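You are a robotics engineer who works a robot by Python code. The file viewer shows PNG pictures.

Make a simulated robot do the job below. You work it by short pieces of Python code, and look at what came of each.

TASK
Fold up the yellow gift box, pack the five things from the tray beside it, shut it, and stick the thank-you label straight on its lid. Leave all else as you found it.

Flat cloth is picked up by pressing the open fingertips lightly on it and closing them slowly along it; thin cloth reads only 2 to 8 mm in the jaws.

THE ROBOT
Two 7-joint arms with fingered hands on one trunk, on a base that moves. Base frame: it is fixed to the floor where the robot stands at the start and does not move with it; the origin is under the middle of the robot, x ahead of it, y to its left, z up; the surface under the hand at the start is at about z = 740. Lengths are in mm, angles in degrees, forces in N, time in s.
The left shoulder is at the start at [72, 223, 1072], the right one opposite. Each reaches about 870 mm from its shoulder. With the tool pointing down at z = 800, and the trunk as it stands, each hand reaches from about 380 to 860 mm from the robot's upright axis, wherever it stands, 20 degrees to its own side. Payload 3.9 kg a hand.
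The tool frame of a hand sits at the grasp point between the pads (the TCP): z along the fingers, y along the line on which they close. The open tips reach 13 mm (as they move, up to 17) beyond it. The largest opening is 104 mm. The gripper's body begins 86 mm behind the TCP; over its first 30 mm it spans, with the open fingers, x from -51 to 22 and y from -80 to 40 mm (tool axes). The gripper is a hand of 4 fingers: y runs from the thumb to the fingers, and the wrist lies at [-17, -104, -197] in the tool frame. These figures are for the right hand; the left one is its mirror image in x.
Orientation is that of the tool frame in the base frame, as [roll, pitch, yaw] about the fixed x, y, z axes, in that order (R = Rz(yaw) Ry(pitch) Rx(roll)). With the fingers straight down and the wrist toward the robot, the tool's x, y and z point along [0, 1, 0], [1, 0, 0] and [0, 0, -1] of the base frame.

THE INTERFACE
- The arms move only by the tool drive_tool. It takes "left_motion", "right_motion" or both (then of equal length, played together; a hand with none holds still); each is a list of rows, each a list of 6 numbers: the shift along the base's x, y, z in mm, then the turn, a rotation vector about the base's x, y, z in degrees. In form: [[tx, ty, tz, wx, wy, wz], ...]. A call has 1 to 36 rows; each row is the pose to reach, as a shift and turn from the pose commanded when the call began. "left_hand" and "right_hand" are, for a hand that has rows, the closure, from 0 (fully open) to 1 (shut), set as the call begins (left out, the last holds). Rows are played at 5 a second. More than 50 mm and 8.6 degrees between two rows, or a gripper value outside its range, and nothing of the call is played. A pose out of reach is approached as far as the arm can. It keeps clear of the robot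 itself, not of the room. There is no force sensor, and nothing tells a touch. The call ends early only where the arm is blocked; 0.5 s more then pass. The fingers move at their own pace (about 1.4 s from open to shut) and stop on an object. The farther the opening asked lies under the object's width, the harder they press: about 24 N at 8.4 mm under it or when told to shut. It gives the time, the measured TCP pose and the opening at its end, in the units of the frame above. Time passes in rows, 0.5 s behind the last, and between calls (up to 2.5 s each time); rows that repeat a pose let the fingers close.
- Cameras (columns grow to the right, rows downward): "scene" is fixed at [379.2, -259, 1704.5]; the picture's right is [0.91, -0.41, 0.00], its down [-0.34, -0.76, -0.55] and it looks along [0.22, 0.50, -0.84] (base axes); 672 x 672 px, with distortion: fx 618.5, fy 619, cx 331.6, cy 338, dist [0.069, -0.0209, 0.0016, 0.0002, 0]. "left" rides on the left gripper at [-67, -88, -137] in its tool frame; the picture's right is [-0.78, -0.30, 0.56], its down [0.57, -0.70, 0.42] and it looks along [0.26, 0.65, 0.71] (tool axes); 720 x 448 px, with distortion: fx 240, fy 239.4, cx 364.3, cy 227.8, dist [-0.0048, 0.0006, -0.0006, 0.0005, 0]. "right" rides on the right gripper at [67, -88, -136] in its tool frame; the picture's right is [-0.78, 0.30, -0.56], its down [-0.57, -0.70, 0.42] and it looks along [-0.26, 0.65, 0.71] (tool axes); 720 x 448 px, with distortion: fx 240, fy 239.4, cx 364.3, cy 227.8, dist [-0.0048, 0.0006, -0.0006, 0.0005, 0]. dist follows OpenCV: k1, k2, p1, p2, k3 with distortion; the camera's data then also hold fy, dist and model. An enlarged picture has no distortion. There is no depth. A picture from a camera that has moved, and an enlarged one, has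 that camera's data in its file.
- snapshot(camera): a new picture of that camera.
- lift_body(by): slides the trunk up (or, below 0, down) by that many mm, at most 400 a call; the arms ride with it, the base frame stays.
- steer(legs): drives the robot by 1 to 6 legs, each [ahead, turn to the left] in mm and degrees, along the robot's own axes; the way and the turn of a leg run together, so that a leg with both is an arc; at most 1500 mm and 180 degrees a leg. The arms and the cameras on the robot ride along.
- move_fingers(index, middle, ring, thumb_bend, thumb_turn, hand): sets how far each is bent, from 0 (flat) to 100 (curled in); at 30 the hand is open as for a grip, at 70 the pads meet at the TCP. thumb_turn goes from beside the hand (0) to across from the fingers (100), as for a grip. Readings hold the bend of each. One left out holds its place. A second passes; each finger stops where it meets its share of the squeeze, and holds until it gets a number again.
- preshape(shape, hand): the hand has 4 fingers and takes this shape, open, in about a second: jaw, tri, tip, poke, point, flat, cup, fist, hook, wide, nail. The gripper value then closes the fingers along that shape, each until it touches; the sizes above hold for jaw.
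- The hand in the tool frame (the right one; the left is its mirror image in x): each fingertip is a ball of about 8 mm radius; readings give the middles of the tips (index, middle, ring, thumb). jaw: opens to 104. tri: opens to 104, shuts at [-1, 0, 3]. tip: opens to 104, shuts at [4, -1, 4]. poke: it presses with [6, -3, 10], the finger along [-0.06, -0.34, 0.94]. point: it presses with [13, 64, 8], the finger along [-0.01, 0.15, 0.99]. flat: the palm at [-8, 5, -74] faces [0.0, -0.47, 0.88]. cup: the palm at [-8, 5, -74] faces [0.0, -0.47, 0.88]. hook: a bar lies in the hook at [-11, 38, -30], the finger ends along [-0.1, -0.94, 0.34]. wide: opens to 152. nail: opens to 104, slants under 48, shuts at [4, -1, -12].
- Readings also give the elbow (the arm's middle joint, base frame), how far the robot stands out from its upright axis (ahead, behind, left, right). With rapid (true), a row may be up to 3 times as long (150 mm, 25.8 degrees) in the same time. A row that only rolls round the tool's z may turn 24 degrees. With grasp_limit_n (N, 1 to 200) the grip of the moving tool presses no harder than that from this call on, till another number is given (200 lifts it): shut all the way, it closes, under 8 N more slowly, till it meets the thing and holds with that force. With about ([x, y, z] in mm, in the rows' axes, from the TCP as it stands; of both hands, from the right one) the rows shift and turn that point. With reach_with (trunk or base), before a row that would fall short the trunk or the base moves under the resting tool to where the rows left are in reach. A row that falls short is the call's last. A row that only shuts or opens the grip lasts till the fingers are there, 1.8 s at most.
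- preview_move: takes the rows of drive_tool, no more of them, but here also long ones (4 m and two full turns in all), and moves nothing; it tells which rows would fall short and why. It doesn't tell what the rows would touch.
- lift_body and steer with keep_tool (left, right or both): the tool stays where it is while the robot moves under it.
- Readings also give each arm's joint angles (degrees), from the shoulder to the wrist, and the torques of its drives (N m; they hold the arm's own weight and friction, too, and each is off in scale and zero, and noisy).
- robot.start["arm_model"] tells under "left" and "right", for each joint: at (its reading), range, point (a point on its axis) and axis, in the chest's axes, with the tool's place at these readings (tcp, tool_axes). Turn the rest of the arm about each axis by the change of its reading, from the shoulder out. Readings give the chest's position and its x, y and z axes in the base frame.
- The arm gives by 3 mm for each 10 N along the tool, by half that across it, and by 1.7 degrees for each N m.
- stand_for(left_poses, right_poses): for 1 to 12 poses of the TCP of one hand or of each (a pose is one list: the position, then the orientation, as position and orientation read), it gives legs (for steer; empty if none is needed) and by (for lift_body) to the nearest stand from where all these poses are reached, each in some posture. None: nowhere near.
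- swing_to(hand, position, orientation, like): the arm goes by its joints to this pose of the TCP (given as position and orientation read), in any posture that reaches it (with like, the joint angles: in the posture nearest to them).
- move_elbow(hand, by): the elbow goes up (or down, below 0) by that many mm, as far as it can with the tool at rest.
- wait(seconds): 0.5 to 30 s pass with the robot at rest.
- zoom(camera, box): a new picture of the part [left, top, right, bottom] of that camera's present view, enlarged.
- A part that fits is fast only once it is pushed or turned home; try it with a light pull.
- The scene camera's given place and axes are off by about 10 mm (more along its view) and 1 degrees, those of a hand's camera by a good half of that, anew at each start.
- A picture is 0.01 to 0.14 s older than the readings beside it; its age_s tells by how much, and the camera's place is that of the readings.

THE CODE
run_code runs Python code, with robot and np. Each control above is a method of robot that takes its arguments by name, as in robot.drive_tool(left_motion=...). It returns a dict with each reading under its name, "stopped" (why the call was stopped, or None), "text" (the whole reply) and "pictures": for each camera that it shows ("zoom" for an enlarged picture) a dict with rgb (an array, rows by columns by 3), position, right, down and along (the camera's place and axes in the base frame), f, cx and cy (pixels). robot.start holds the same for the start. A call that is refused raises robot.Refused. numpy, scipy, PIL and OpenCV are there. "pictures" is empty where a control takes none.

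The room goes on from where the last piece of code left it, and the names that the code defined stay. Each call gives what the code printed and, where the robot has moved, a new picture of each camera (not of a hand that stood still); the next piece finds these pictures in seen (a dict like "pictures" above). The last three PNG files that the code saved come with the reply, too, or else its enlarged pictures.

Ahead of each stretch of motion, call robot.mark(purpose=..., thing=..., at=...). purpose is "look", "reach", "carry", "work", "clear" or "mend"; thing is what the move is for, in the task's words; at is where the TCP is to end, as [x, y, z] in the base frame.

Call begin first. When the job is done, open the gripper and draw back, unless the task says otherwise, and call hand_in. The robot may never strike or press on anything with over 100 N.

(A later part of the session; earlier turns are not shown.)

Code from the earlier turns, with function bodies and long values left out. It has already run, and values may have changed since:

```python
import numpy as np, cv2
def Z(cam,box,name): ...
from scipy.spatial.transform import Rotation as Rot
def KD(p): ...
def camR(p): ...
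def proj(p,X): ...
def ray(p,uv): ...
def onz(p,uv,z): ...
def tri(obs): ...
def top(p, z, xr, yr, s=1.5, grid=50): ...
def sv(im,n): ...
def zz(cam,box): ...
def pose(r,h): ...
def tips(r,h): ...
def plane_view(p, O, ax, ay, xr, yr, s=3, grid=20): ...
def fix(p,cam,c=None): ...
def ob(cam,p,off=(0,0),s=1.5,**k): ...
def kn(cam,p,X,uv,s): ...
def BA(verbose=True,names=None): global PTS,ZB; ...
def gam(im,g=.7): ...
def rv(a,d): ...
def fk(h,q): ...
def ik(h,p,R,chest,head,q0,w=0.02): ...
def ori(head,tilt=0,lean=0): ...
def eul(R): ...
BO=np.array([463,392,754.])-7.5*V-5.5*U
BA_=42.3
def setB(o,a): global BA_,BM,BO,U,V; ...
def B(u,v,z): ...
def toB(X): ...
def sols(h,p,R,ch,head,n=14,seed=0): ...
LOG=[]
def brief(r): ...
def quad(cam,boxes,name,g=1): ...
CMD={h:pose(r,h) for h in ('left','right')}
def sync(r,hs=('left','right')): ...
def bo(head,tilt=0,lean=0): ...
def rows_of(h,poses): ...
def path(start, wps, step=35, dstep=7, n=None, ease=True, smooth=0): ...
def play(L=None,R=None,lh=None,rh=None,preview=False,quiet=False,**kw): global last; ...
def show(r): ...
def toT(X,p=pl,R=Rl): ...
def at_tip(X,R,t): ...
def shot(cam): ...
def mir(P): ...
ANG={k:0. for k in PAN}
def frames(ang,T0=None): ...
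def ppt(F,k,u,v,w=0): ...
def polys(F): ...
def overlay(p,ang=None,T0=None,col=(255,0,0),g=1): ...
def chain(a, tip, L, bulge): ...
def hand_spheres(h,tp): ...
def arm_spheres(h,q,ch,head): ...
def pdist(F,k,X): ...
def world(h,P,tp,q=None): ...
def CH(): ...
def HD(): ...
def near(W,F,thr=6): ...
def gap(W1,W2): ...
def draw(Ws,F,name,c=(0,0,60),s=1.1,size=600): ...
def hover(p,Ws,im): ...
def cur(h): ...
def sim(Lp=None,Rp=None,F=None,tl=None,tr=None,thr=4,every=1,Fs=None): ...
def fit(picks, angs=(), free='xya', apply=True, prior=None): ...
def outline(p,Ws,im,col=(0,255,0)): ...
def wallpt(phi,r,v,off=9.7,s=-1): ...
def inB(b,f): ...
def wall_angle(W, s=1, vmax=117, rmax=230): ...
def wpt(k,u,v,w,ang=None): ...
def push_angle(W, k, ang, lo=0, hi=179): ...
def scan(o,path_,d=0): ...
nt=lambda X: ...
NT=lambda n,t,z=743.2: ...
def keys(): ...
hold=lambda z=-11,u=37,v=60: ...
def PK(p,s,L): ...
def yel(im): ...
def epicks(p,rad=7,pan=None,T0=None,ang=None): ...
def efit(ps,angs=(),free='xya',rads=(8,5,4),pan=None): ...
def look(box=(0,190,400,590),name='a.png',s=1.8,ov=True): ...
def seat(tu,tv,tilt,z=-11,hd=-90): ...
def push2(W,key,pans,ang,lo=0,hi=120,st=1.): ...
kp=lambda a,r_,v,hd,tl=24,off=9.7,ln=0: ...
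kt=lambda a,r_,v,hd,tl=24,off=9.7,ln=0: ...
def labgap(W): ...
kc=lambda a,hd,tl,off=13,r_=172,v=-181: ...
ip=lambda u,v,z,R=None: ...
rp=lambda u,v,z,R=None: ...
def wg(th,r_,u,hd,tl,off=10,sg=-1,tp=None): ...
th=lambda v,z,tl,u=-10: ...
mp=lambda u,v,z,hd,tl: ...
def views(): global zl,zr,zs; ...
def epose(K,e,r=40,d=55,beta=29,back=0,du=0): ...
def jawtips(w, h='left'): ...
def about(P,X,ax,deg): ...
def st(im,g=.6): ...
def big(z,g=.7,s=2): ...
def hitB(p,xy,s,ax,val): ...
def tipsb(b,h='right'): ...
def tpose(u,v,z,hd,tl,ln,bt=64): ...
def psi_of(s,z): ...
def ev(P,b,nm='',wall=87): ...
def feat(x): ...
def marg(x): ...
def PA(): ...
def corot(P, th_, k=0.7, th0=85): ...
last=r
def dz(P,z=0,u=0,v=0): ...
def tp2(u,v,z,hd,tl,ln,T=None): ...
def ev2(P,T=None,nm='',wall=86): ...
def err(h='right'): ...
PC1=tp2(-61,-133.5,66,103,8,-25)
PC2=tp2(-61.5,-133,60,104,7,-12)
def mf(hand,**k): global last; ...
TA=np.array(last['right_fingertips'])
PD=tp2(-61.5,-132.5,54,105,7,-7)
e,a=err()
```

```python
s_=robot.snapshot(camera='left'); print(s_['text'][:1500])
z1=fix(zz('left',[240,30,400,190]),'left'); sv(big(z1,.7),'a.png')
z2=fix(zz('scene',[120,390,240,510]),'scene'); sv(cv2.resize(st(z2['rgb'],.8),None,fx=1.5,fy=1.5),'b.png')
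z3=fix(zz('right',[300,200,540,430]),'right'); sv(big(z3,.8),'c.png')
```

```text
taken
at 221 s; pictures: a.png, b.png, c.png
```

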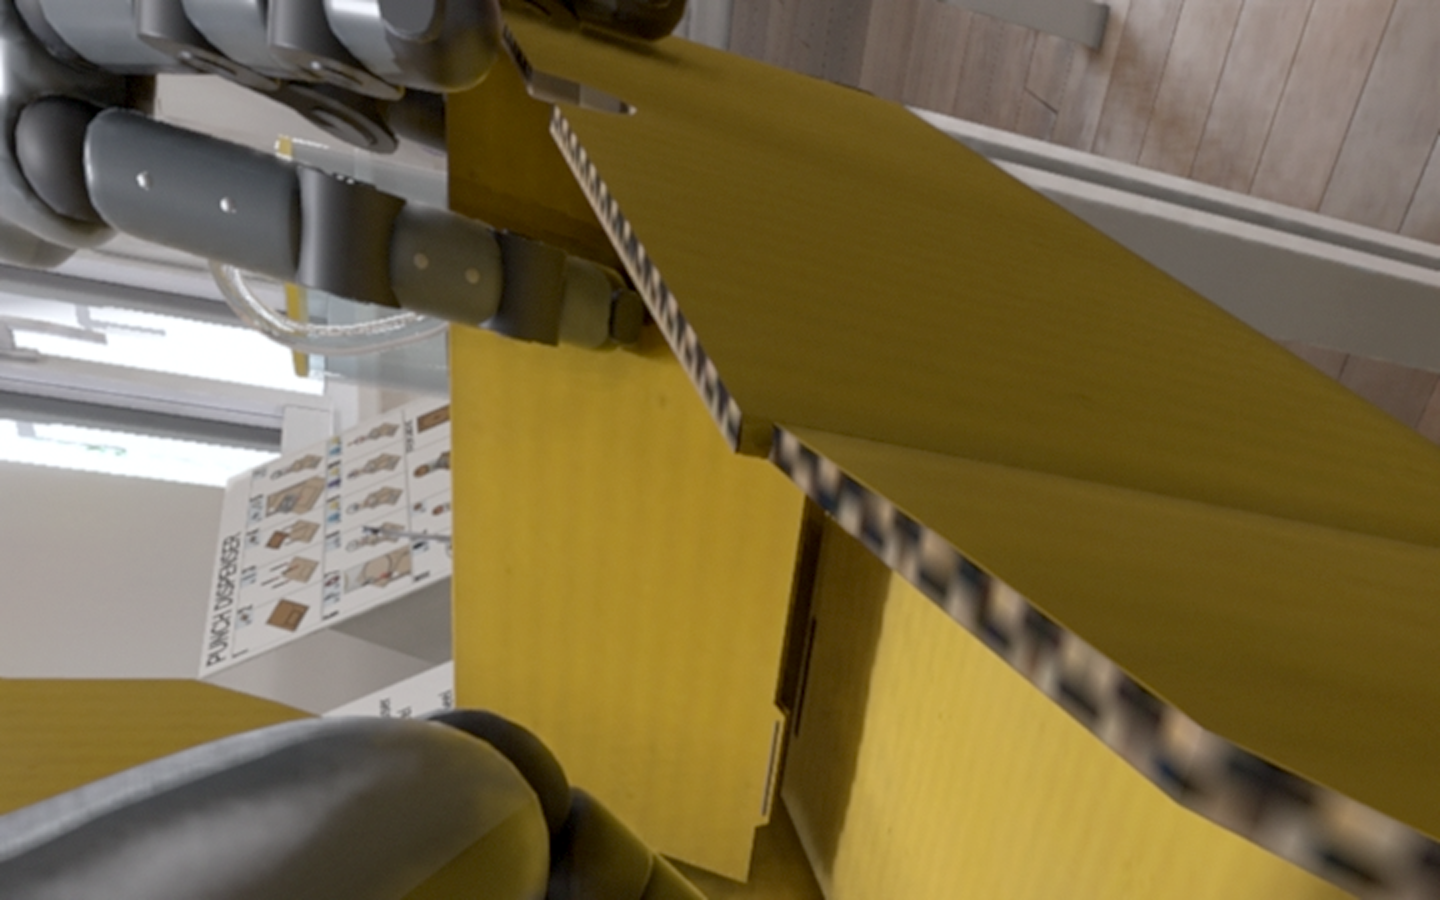

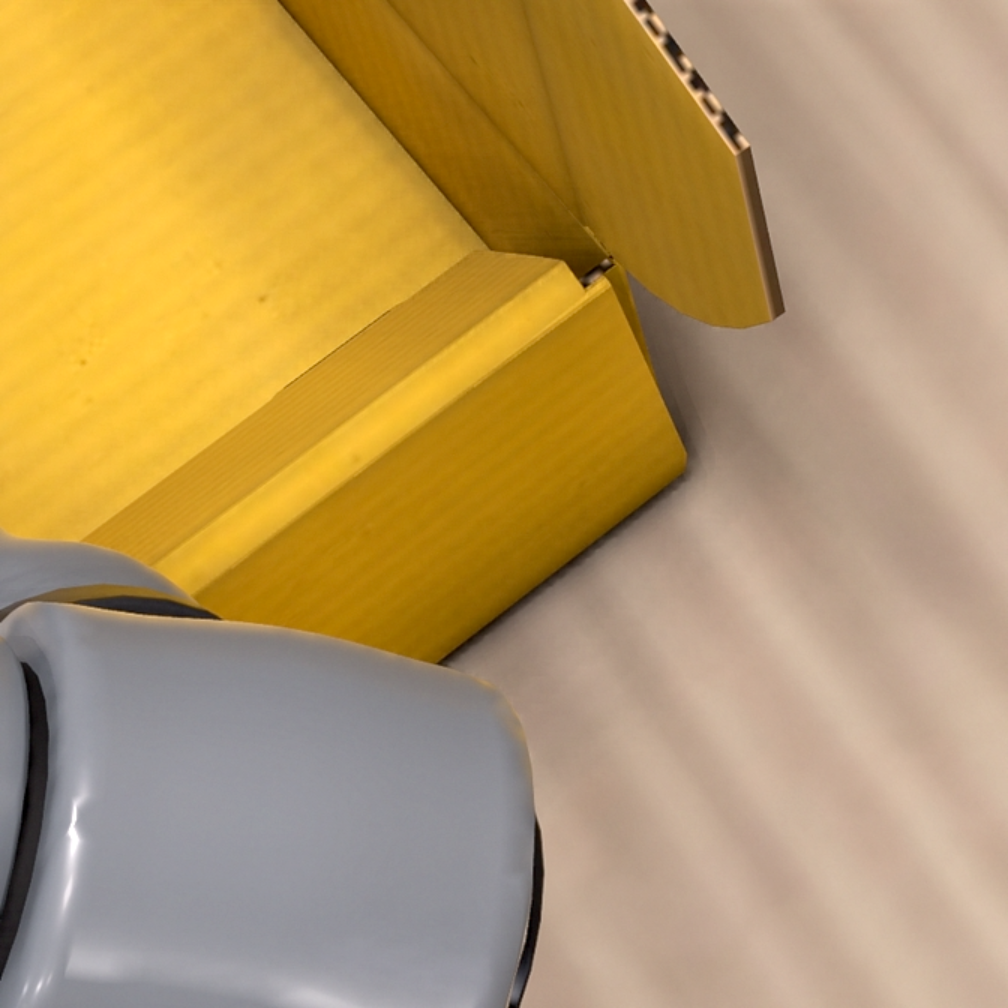

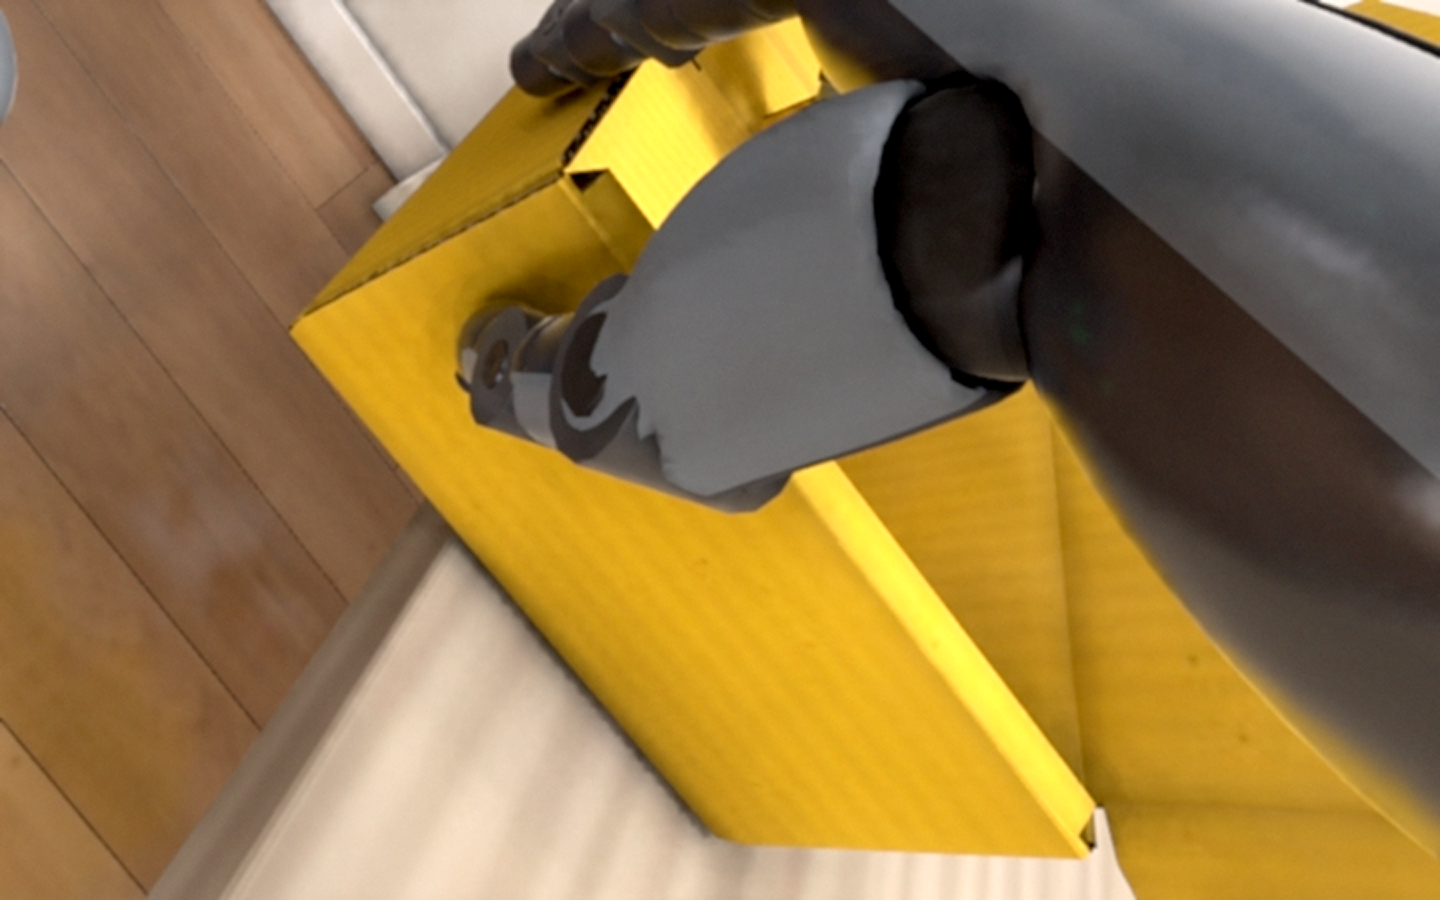

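```python
r=robot.wait(seconds=1.0); last=r; LOG.append(r); show(r); print(last['right_fingertips']); print(r['text'][-900:])
z1=fix(zz('left',[240,30,400,190]),'left'); sv(big(z1,.7,1.3),'a.png')
```

```text
t=221.8 stopped=None base=[-190.6, 167.4, 15.5] chest=[-194.2, 169.6, 1143.3]
 left B[ 22.9 113.9  41.2] w=0.1 bend=[70.0, 71.0, 71.0, 70.0, 100.0] q=[-5, 37, -27, 129, 39, -52, -64] elbow=[-228.7, 558.9, 903.6]
 right B[ -67.  -119.    58.7] w=50.4 bend=[33.0, 0.0, 56.0, 69.0, 100.0] q=[6, 38, -17, 124, 81, -89, -67] elbow=[38.6, -173.7, 914.4]
   left err [-2.4  2.   2.4] [-0.  -0.  -0.1] tips [[19.7, 107.8, 33.9], [33.0, 108.2, 46.2], [46.2, 108.6, 60.5], [25.2, 121.3, 39.3]]
   right err [-0.4 -0.8  0.2] [-0.2 -0.1  0.5] tips [[-93.4, -68.8, 59.6], [-88.3, -17.8, 92.4], [-42.7, -87.8, 63.3], [-64.4, -126.5, 55.0]]
[[11.9, 55.3, 4.2], [-10.6, 106.3, -20.2], [-32.0, 23.5, 2.1], [0.0, -8.3, 2.8]]
1.2, 5.2, 2.7], [30.5, 4.1, 0.1], [0.3, -7.5, 2.7]]
left_joint angles: [-5.2, 37.2, -27.2, 129.1, 39.1, -51.9, -64.1]
left_joint torques: [4.88, 2.79, 4.17, 6.33, -0.34, 0.29, 0.08]
left_elbow: [-228.7, 558.9, 903.6]
right_position: [231.3, 160.3, 801.9]
right_orientation: [173.2, 7.1, -146.2]
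right_width: 50.4
right_shape: fingers
right_bend: [33.0, 0.0, 56.0, 69.0, 100.0]
right_fingertips: [[11.9, 55.3, 4.2], [-10.6, 106.3, -20.2], [-32.0, 23.5, 2.1], [0.0, -8.3, 2.8]]
right_joint angles: [6.4, 38.0, -16.7, 123.9, 80.7, -89.2, -66.8]
right_joint torques: [10.58, 4.02, 5.96, 6.45, 0.13, 0.68, 0.18]
right_elbow: [38.6, -173.7, 914.4]
trunk travel left (down, up): [-595.0, 345.0]
robot x, y, heading: [-190.6, 167.4, 15.5]
stands out: [522.0, 244.0, 463.0, 470.0]
chest position: [-194.2, 169.6, 1143.3]
chest axes: [[0.964, 0.2659, 0.0003], [-0.2659, 0.964, 0.0002], [-0.0002, -0.0002, 1.0]]
at 222 s; pictures: scene, a.png
```

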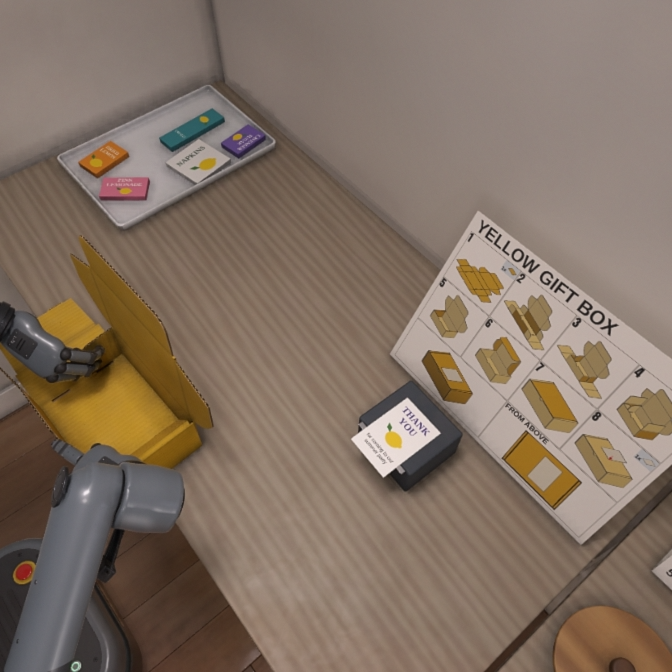

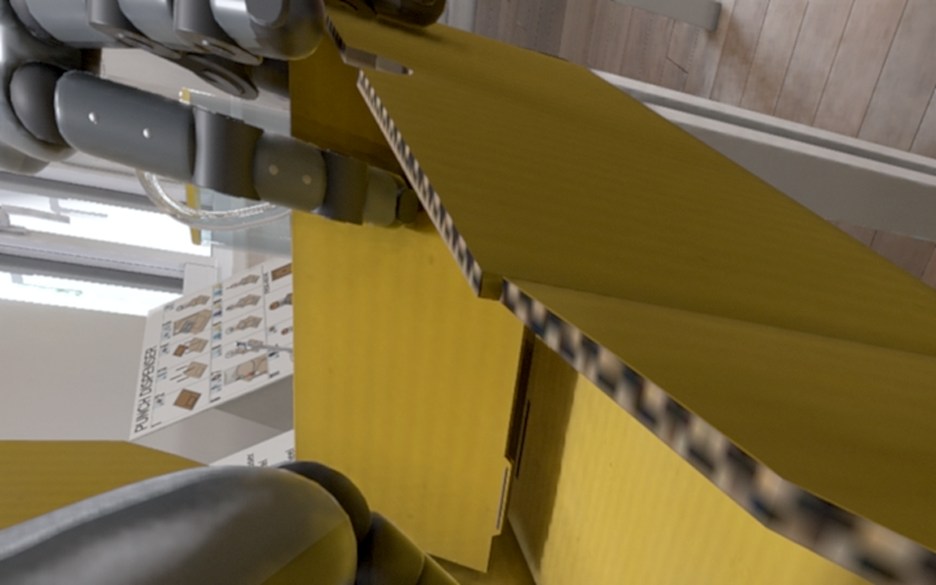

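```python
S=set()
for r_ in LOG:
    for h in ('left','right'):
        b=r_[h+'_bend']
        if b[3]>71 or max(b[:3])>73:
            k=(h,r_[h+'_shape'],tuple(b))
            if k not in S: S.add(k); print(k,r_[h+'_fingertips'])
zs=look((0,250,340,590),'c.png')
efit([zs],angs=('K',),free='xya',rads=(4,3),pan=['K','lid','tuck','dL','dR','iL','sL']); show(last)
```

```text
('left', 'fingers', (18.0, 15.0, 15.0, 78.0, 98.0)) [[-14.2, 73.8, -5.6], [11.2, 83.9, -2.5], [36.6, 80.8, -8.3], [-9.1, 4.7, -1.7]]
('left', 'fingers', (16.0, 15.0, 15.0, 79.0, 98.0)) [[-13.7, 77.8, -8.1], [11.2, 83.9, -2.5], [36.6, 80.8, -8.3], [-9.4, 6.8, -3.9]]
('left', 'fingers', (15.0, 15.0, 15.0, 82.0, 98.0)) [[-13.8, 79.6, -8.5], [11.2, 83.9, -2.5], [36.6, 80.8, -8.3], [-9.5, 8.9, -3.9]]
('left', 'fingers', (15.0, 15.0, 15.0, 81.0, 98.0)) [[-13.8, 79.6, -8.5], [11.2, 83.9, -2.5], [36.6, 80.8, -8.3], [-9.2, 6.0, -3.0]]
('left', 'fingers', (15.0, 15.0, 15.0, 80.0, 98.0)) [[-13.8, 79.6, -8.5], [11.2, 83.9, -2.5], [37.0, 80.1, -8.5], [-9.2, 6.0, -3.0]]
('left', 'flat', (1.0, 2.0, 1.0, 74.0, 4.0)) [[-16.6, 93.7, -22.5], [9.9, 104.0, -18.2], [39.4, 95.9, -23.0], [-42.8, 53.2, -44.4]]
n,t [321.4 224.3] head 3.4 zrp [0. 0. 0.] {'K': 87.2} med res 0.46 {'K': 4, 'tuck': 19, 'dL': 12, 'dR': 10, 'iL': 13, 'sL': 5}
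t=221.8 stopped=None base=[-190.6, 167.4, 15.5] chest=[-194.2, 169.6, 1143.3]
 left B[ 22.5 111.3  41.2] w=0.1 bend=[70.0, 71.0, 71.0, 70.0, 100.0] q=[-5, 37, -27, 129, 39, -52, -64] elbow=[-228.7, 558.9, 903.6]
 right B[ -65.1 -122.4   58.7] w=50.4 bend=[33.0, 0.0, 56.0, 69.0, 100.0] q=[6, 38, -17, 124, 81, -89, -67] elbow=[38.6, -173.7, 914.4]
   left err [-2.4  2.   2.4] [-0.  -0.  -0.1] tips [[19.4, 105.1, 33.9], [32.6, 105.7, 46.2], [45.9, 106.2, 60.5], [24.7, 118.7, 39.3]]
   right err [-0.4 -0.8  0.2] [-0.2 -0.2  0.5] tips [[-92.1, -72.5, 59.6], [-87.4, -21.5, 92.4], [-41.2, -91.0, 63.3], [-62.5, -129.9, 55.0]]
at 222 s; pictures: c.png
```

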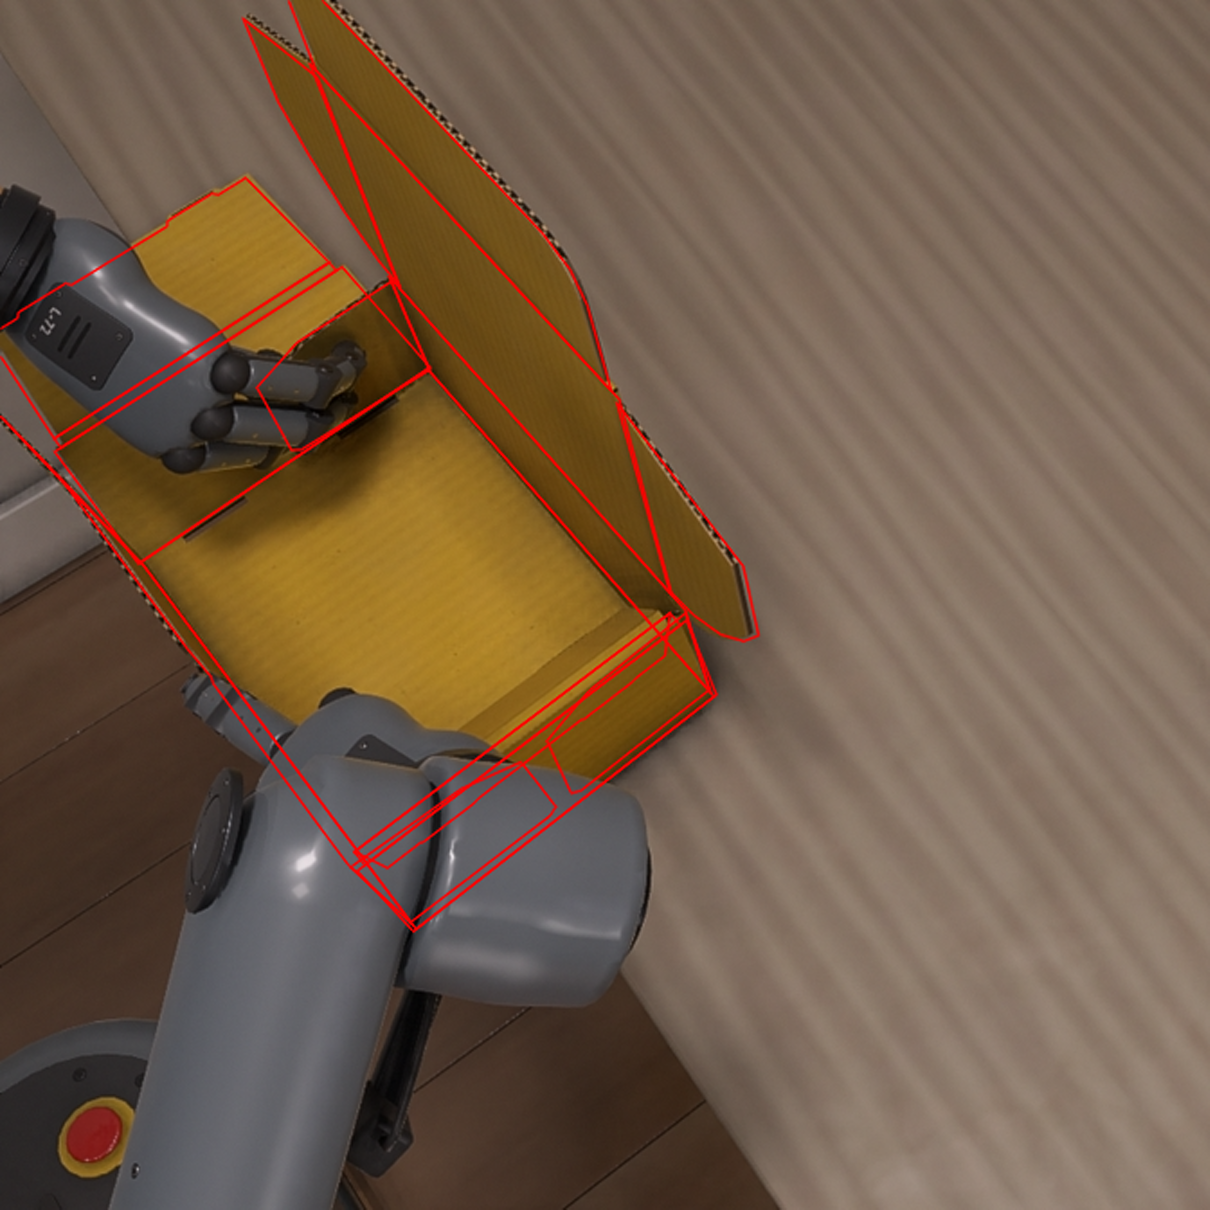

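```python
r=mf('right',thumb_bend=57); print(last['right_fingertips'])
if last['right_fingertips'][2][1]>13:
    r=mf('right',ring=71); print(last['right_fingertips'])
ANG.update(sR=77,pR=70,iR=80)
views()
```

```text
t=223.0 stopped=None base=[-190.6, 167.4, 15.5] chest=[-194.3, 169.8, 1143.4]
 left B[ 22.5 111.3  41.2] w=0.1 bend=[70.0, 71.0, 71.0, 70.0, 100.0] q=[-5, 37, -27, 129, 39, -52, -64] elbow=[-230.5, 561.6, 903.3]
 right B[ -65.  -121.6   60.2] w=73.1 bend=[29.0, 0.0, 56.0, 60.0, 100.0] q=[6, 38, -17, 124, 81, -89, -67] elbow=[38.6, -173.7, 914.4]
   left err [-2.4  2.   2.4] [-0.  -0.  -0.1] tips [[19.4, 105.1, 33.9], [33.5, 105.9, 45.1], [45.9, 106.2, 60.5], [24.7, 118.7, 39.3]]
   right err [-0.3 -0.   1.7] [-0.  -0.2  0.3] tips [[-93.6, -68.0, 64.1], [-87.0, -20.7, 94.1], [-41.3, -88.9, 64.2], [-57.6, -146.6, 53.9]]
[[12.3, 59.6, 1.7], [-10.6, 106.3, -20.2], [-32.0, 24.8, 3.0], [0.5, -26.6, 3.1]]
t=224.0 stopped=None base=[-190.6, 167.4, 15.5] chest=[-194.4, 170.0, 1143.3]
 left B[ 22.  110.9  41.3] w=0.1 bend=[71.0, 71.0, 71.0, 70.0, 100.0] q=[-5, 37, -27, 129, 39, -52, -64] elbow=[-231.6, 561.2, 903.2]
 right B[ -64.4 -122.7   59.2] w=72.6 bend=[30.0, 0.0, 60.0, 60.0, 100.0] q=[6, 38, -17, 124, 81, -89, -67] elbow=[38.6, -173.7, 914.4]
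   left err [-3.   1.6  2.5] [-0.  -0.  -0.2] tips [[18.7, 106.1, 34.3], [33.0, 105.5, 45.2], [44.8, 105.0, 60.3], [24.2, 118.3, 39.4]]
   right err [ 0.4 -1.   0.7] [-0.  -0.2  0.4] tips [[-92.7, -69.1, 62.1], [-86.5, -21.8, 93.1], [-40.1, -95.8, 63.4], [-55.3, -149.1, 53.4]]
[[12.1, 59.4, 2.7], [-10.6, 106.3, -20.2], [-31.0, 19.1, 2.0], [-0.7, -28.4, 2.5]]
at 224 s; pictures: scene, right, a.png, b.png, c.png
```

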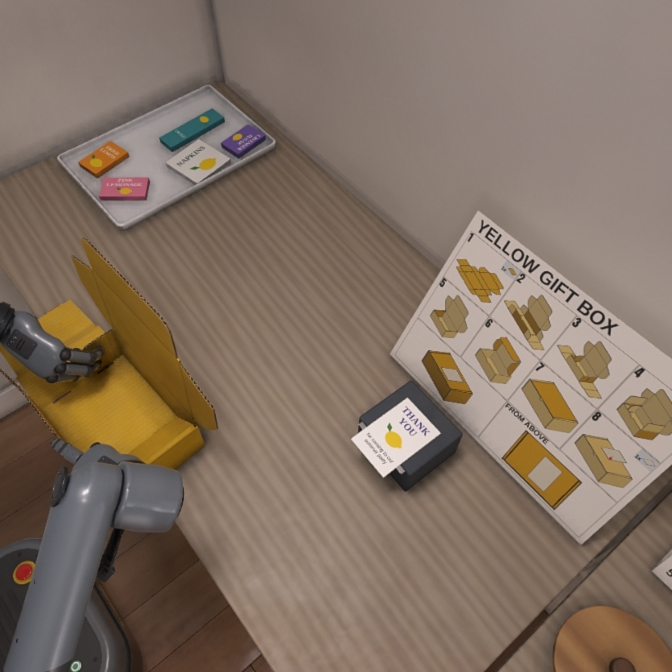

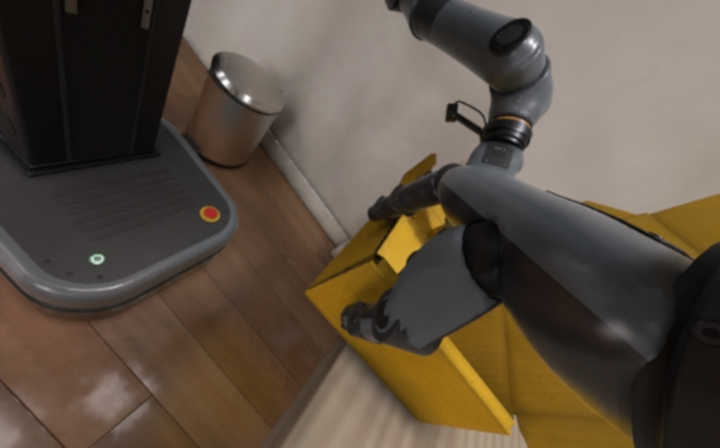

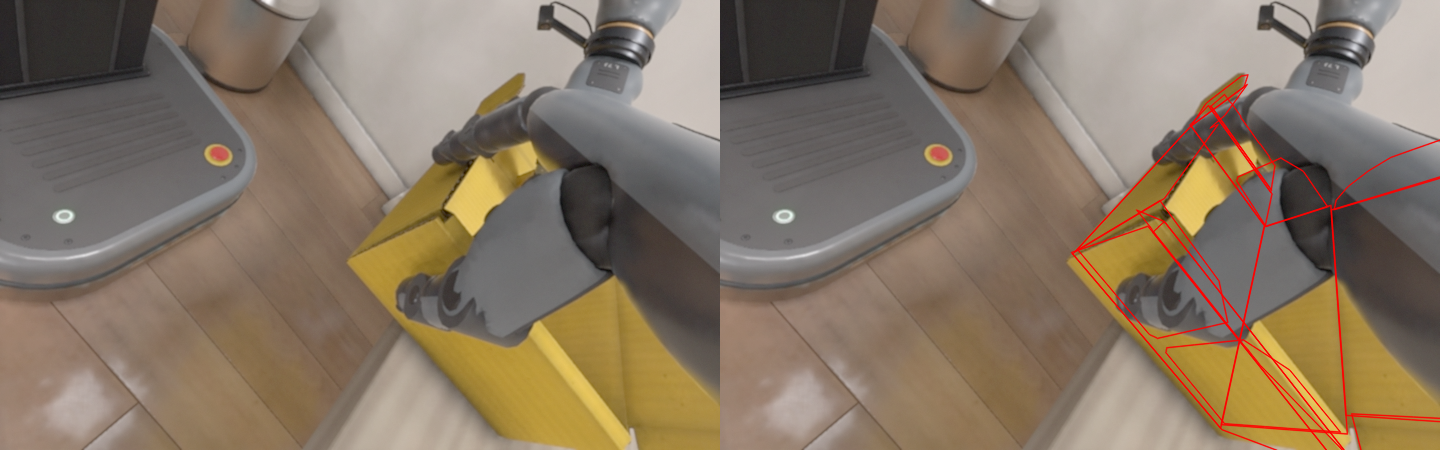

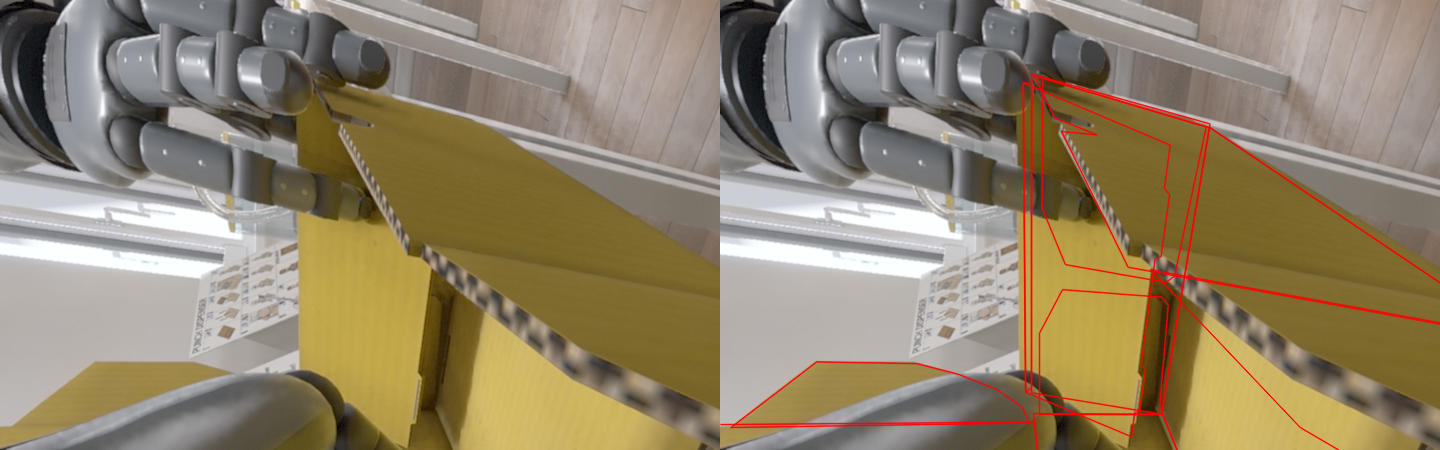

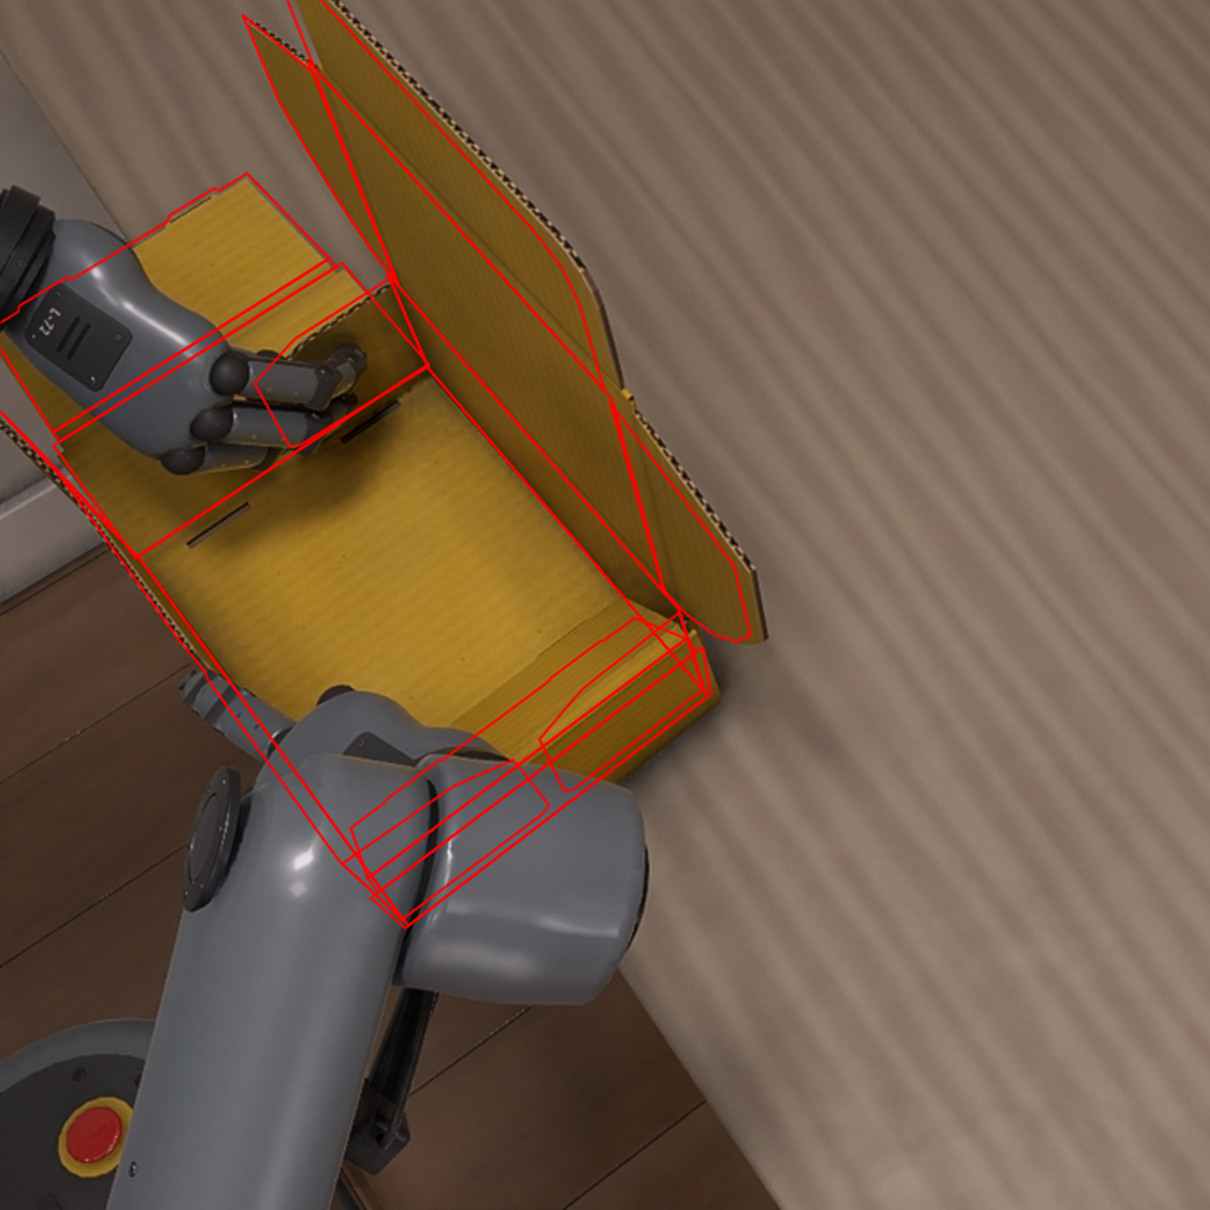

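```python
for k in range(2):
    r=mf('right',ring=72); print(last['right_fingertips'])
    if last['right_fingertips'][2][1]<10.5: break
r=mf('right',thumb_bend=71); print(last['right_fingertips'])
ANG.update(sR=88,pR=85,iR=88)
views()
```

```text
t=225.1 stopped=None base=[-190.6, 167.4, 15.5] chest=[-194.4, 169.9, 1143.3]
 left B[ 21.9 111.4  39.1] w=0.1 bend=[71.0, 71.0, 71.0, 70.0, 100.0] q=[-5, 37, -27, 129, 39, -52, -64] elbow=[-231.6, 561.2, 903.2]
 right B[ -64.3 -122.6   59.2] w=71.1 bend=[30.0, 0.0, 67.0, 55.0, 100.0] q=[6, 38, -17, 124, 81, -89, -67] elbow=[38.6, -173.7, 914.4]
   left err [-3.   2.1  0.3] [-0.   0.1 -0.2] tips [[18.6, 106.5, 32.1], [32.9, 106.0, 43.0], [44.8, 105.4, 58.1], [24.2, 118.8, 37.2]]
   right err [ 0.4 -1.   0.7] [-0.  -0.2  0.4] tips [[-92.7, -69.0, 62.1], [-86.5, -21.7, 93.1], [-39.3, -102.9, 64.9], [-56.5, -146.9, 54.9]]
[[12.1, 59.4, 2.7], [-10.6, 106.3, -20.2], [-30.0, 12.2, -0.5], [-0.3, -25.9, 1.3]]
t=226.3 stopped=None base=[-190.6, 167.4, 15.5] chest=[-194.5, 169.9, 1143.3]
 left B[ 21.9 111.4  39.2] w=0.1 bend=[71.0, 71.0, 71.0, 70.0, 100.0] q=[-5, 37, -27, 129, 39, -52, -64] elbow=[-230.0, 560.2, 906.0]
 right B[ -64.4 -122.5   59.3] w=71.7 bend=[30.0, 0.0, 71.0, 54.0, 100.0] q=[6, 38, -17, 124, 81, -89, -67] elbow=[36.0, -175.4, 913.1]
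   left err [-3.   2.1  0.4] [ 0.1  0.1 -0.3] tips [[18.6, 106.5, 32.2], [32.9, 106.0, 43.1], [44.7, 105.4, 58.2], [24.2, 118.8, 37.3]]
   right err [ 0.3 -0.9  0.8] [-0.1 -0.2  0.4] tips [[-92.8, -69.0, 62.1], [-86.6, -21.6, 93.0], [-37.5, -107.7, 65.4], [-57.0, -147.6, 53.9]]
[[12.1, 59.4, 2.7], [-10.6, 106.3, -20.2], [-30.5, 7.1, -1.5], [0.4, -26.6, 2.3]]
t=227.2 stopped=None base=[-190.6, 167.4, 15.5] chest=[-194.2, 169.4, 1143.3]
 left B[ 23.  110.1  40.2] w=0.1 bend=[71.0, 71.0, 71.0, 70.0, 100.0] q=[-5, 37, -27, 129, 39, -52, -64] elbow=[-230.0, 560.2, 906.0]
 right B[ -64.5 -122.1   59.8] w=65.6 bend=[30.0, 0.0, 71.0, 42.0, 100.0] q=[6, 38, -17, 124, 81, -89, -66] elbow=[36.9, -178.4, 915.0]
   left err [-1.9  0.8  1.4] [-0.  -0.  -0.1] tips [[19.8, 105.2, 33.2], [34.1, 104.7, 44.1], [45.9, 104.2, 59.2], [25.3, 117.5, 38.3]]
   right err [ 0.2 -0.5  1.3] [-0.2 -0.1  0.3] tips [[-92.8, -68.5, 62.6], [-86.4, -21.1, 93.5], [-38.0, -108.8, 66.0], [-54.9, -139.4, 54.5]]
[[12.1, 59.4, 2.7], [-10.6, 106.3, -20.2], [-29.7, 5.8, -1.9], [-3.8, -19.8, 3.5]]
at 227 s; pictures: scene, right, a.png, b.png, c.png
```

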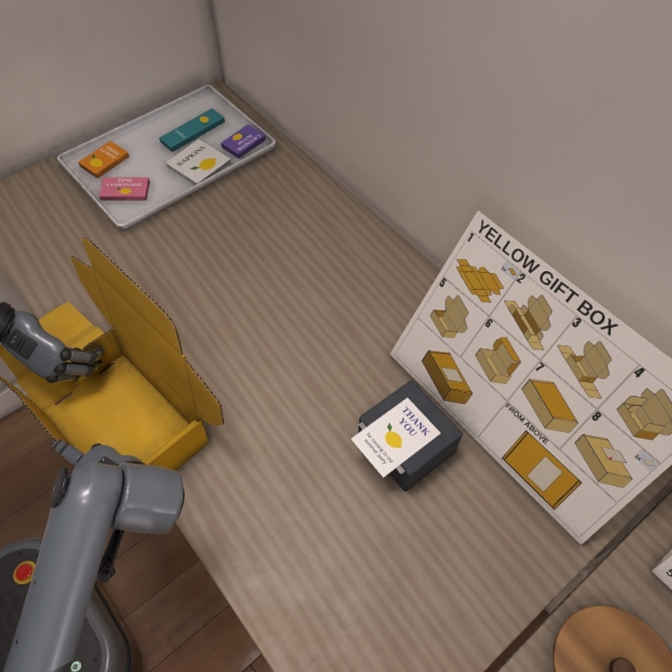

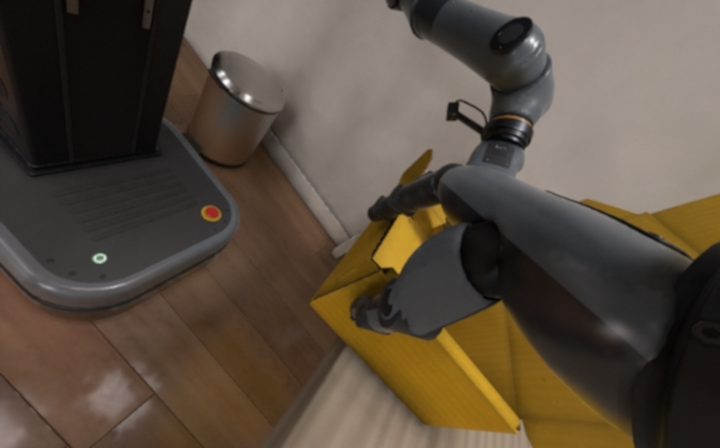

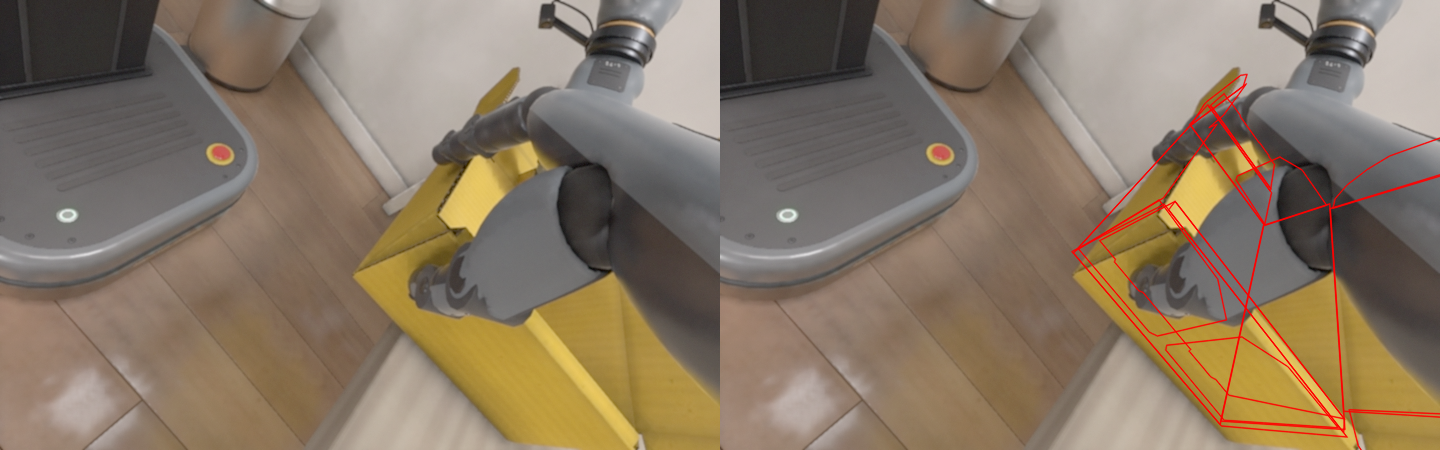

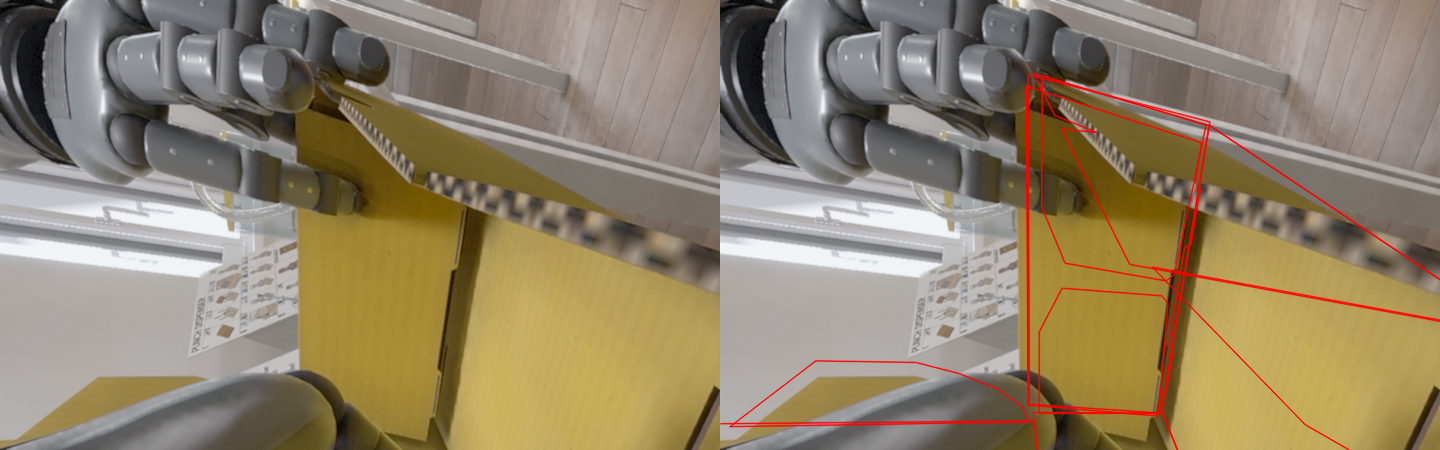

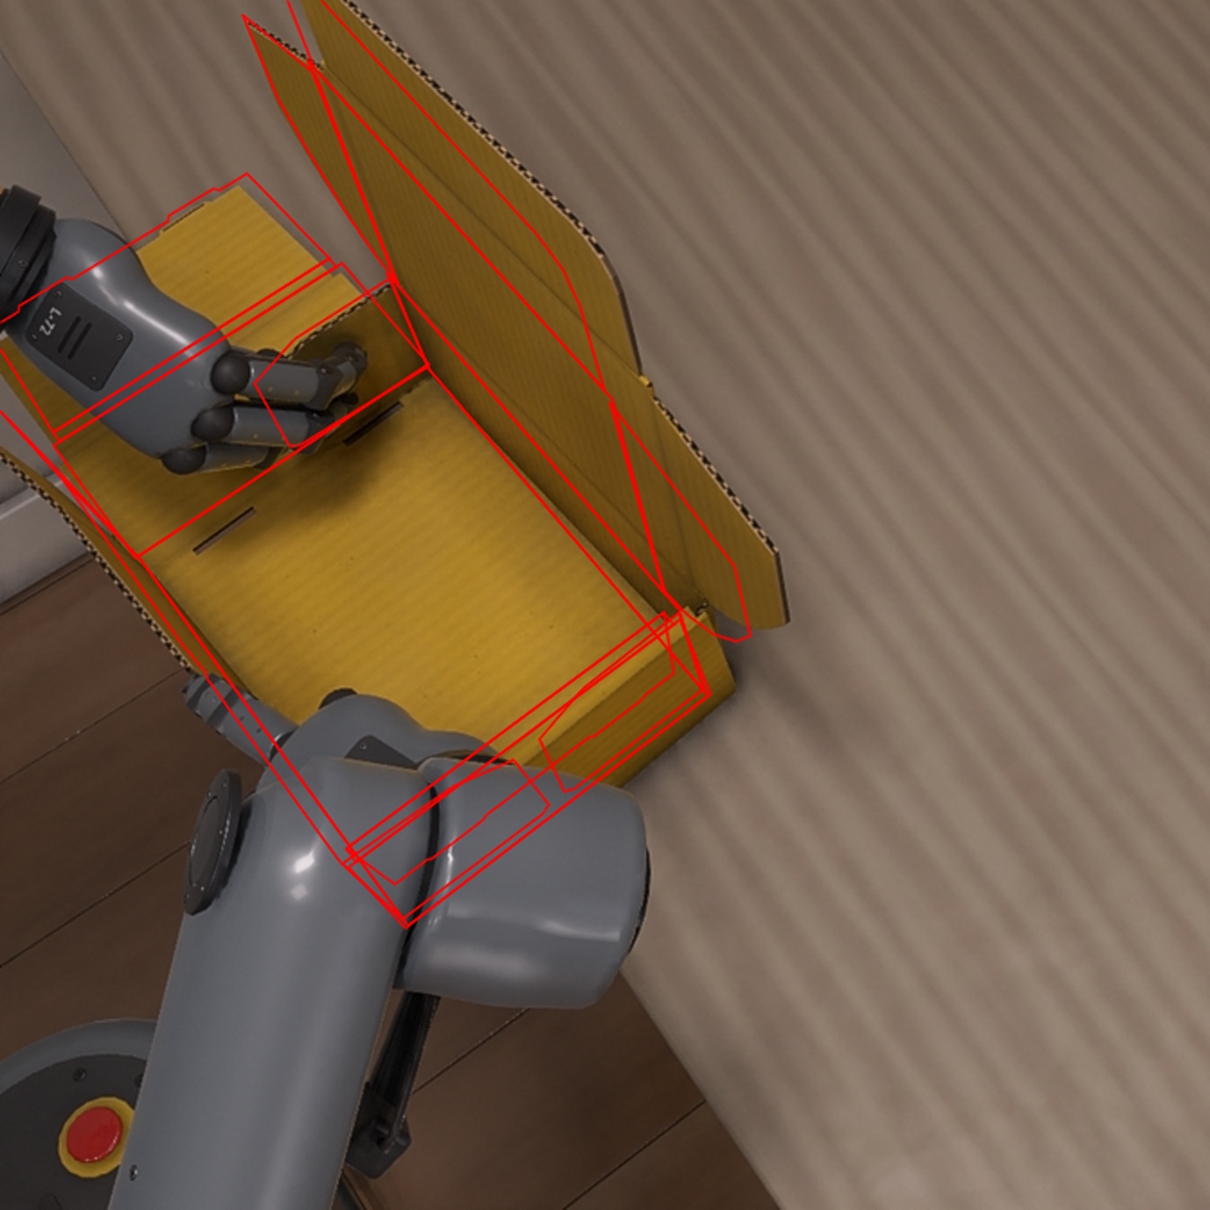

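```python
O0,A0=BO.copy(),BA_
piv=B(79,117,0); Rz=rv([0,0,1],2.8); setB(piv+Rz@(BO-piv)+BM@np.array([0,-4,0]),BA_+2.8); ANG.update(F=83,K=86.5)
efit([zs],angs=('K','F'),free='xya',rads=(7,5,3),pan=['K','lid','tuck','dL','dR','iL','sL','F'])
show(last)
views()
z1=fix(zz('left',[240,30,400,190]),'left'); sv(big(z1,.7),'b.png')
z3=fix(zz('right',[300,200,540,430]),'right'); sv(np.vstack([big(z3,.8),cv2.resize(overlay(z3,g=.7),None,fx=2,fy=2)]),'a.png')
```

```text
n,t [326.8 216. ] head 5.9 zrp [0. 0. 0.] {'K': 86.8, 'F': 84.3} med res 0.58 {'K': 4, 'tuck': 19, 'dL': 13, 'dR': 13, 'iL': 13, 'sL': 5, 'F': 8}
t=227.2 stopped=None base=[-190.6, 167.4, 15.5] chest=[-194.2, 169.4, 1143.3]
 left B[ 23.3 117.8  40.2] w=0.1 bend=[71.0, 71.0, 71.0, 70.0, 100.0] q=[-5, 37, -27, 129, 39, -52, -64] elbow=[-230.0, 560.2, 906.0]
 right B[ -74.3 -110.3   59.8] w=65.6 bend=[30.0, 0.0, 71.0, 42.0, 100.0] q=[6, 38, -17, 124, 81, -89, -66] elbow=[36.9, -178.4, 915.0]
   left err [-1.8  0.8  1.4] [-0.  -0.  -0.1] tips [[19.8, 113.1, 33.2], [34.1, 112.0, 44.1], [45.8, 111.0, 59.2], [25.8, 125.1, 38.3]]
   right err [ 0.2 -0.5  1.3] [-0.2 -0.   0.3] tips [[-100.2, -55.5, 62.6], [-91.7, -8.4, 93.5], [-47.2, -98.2, 66.0], [-65.5, -128.0, 54.5]]
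at 227 s; pictures: c.png, b.png, a.png
```

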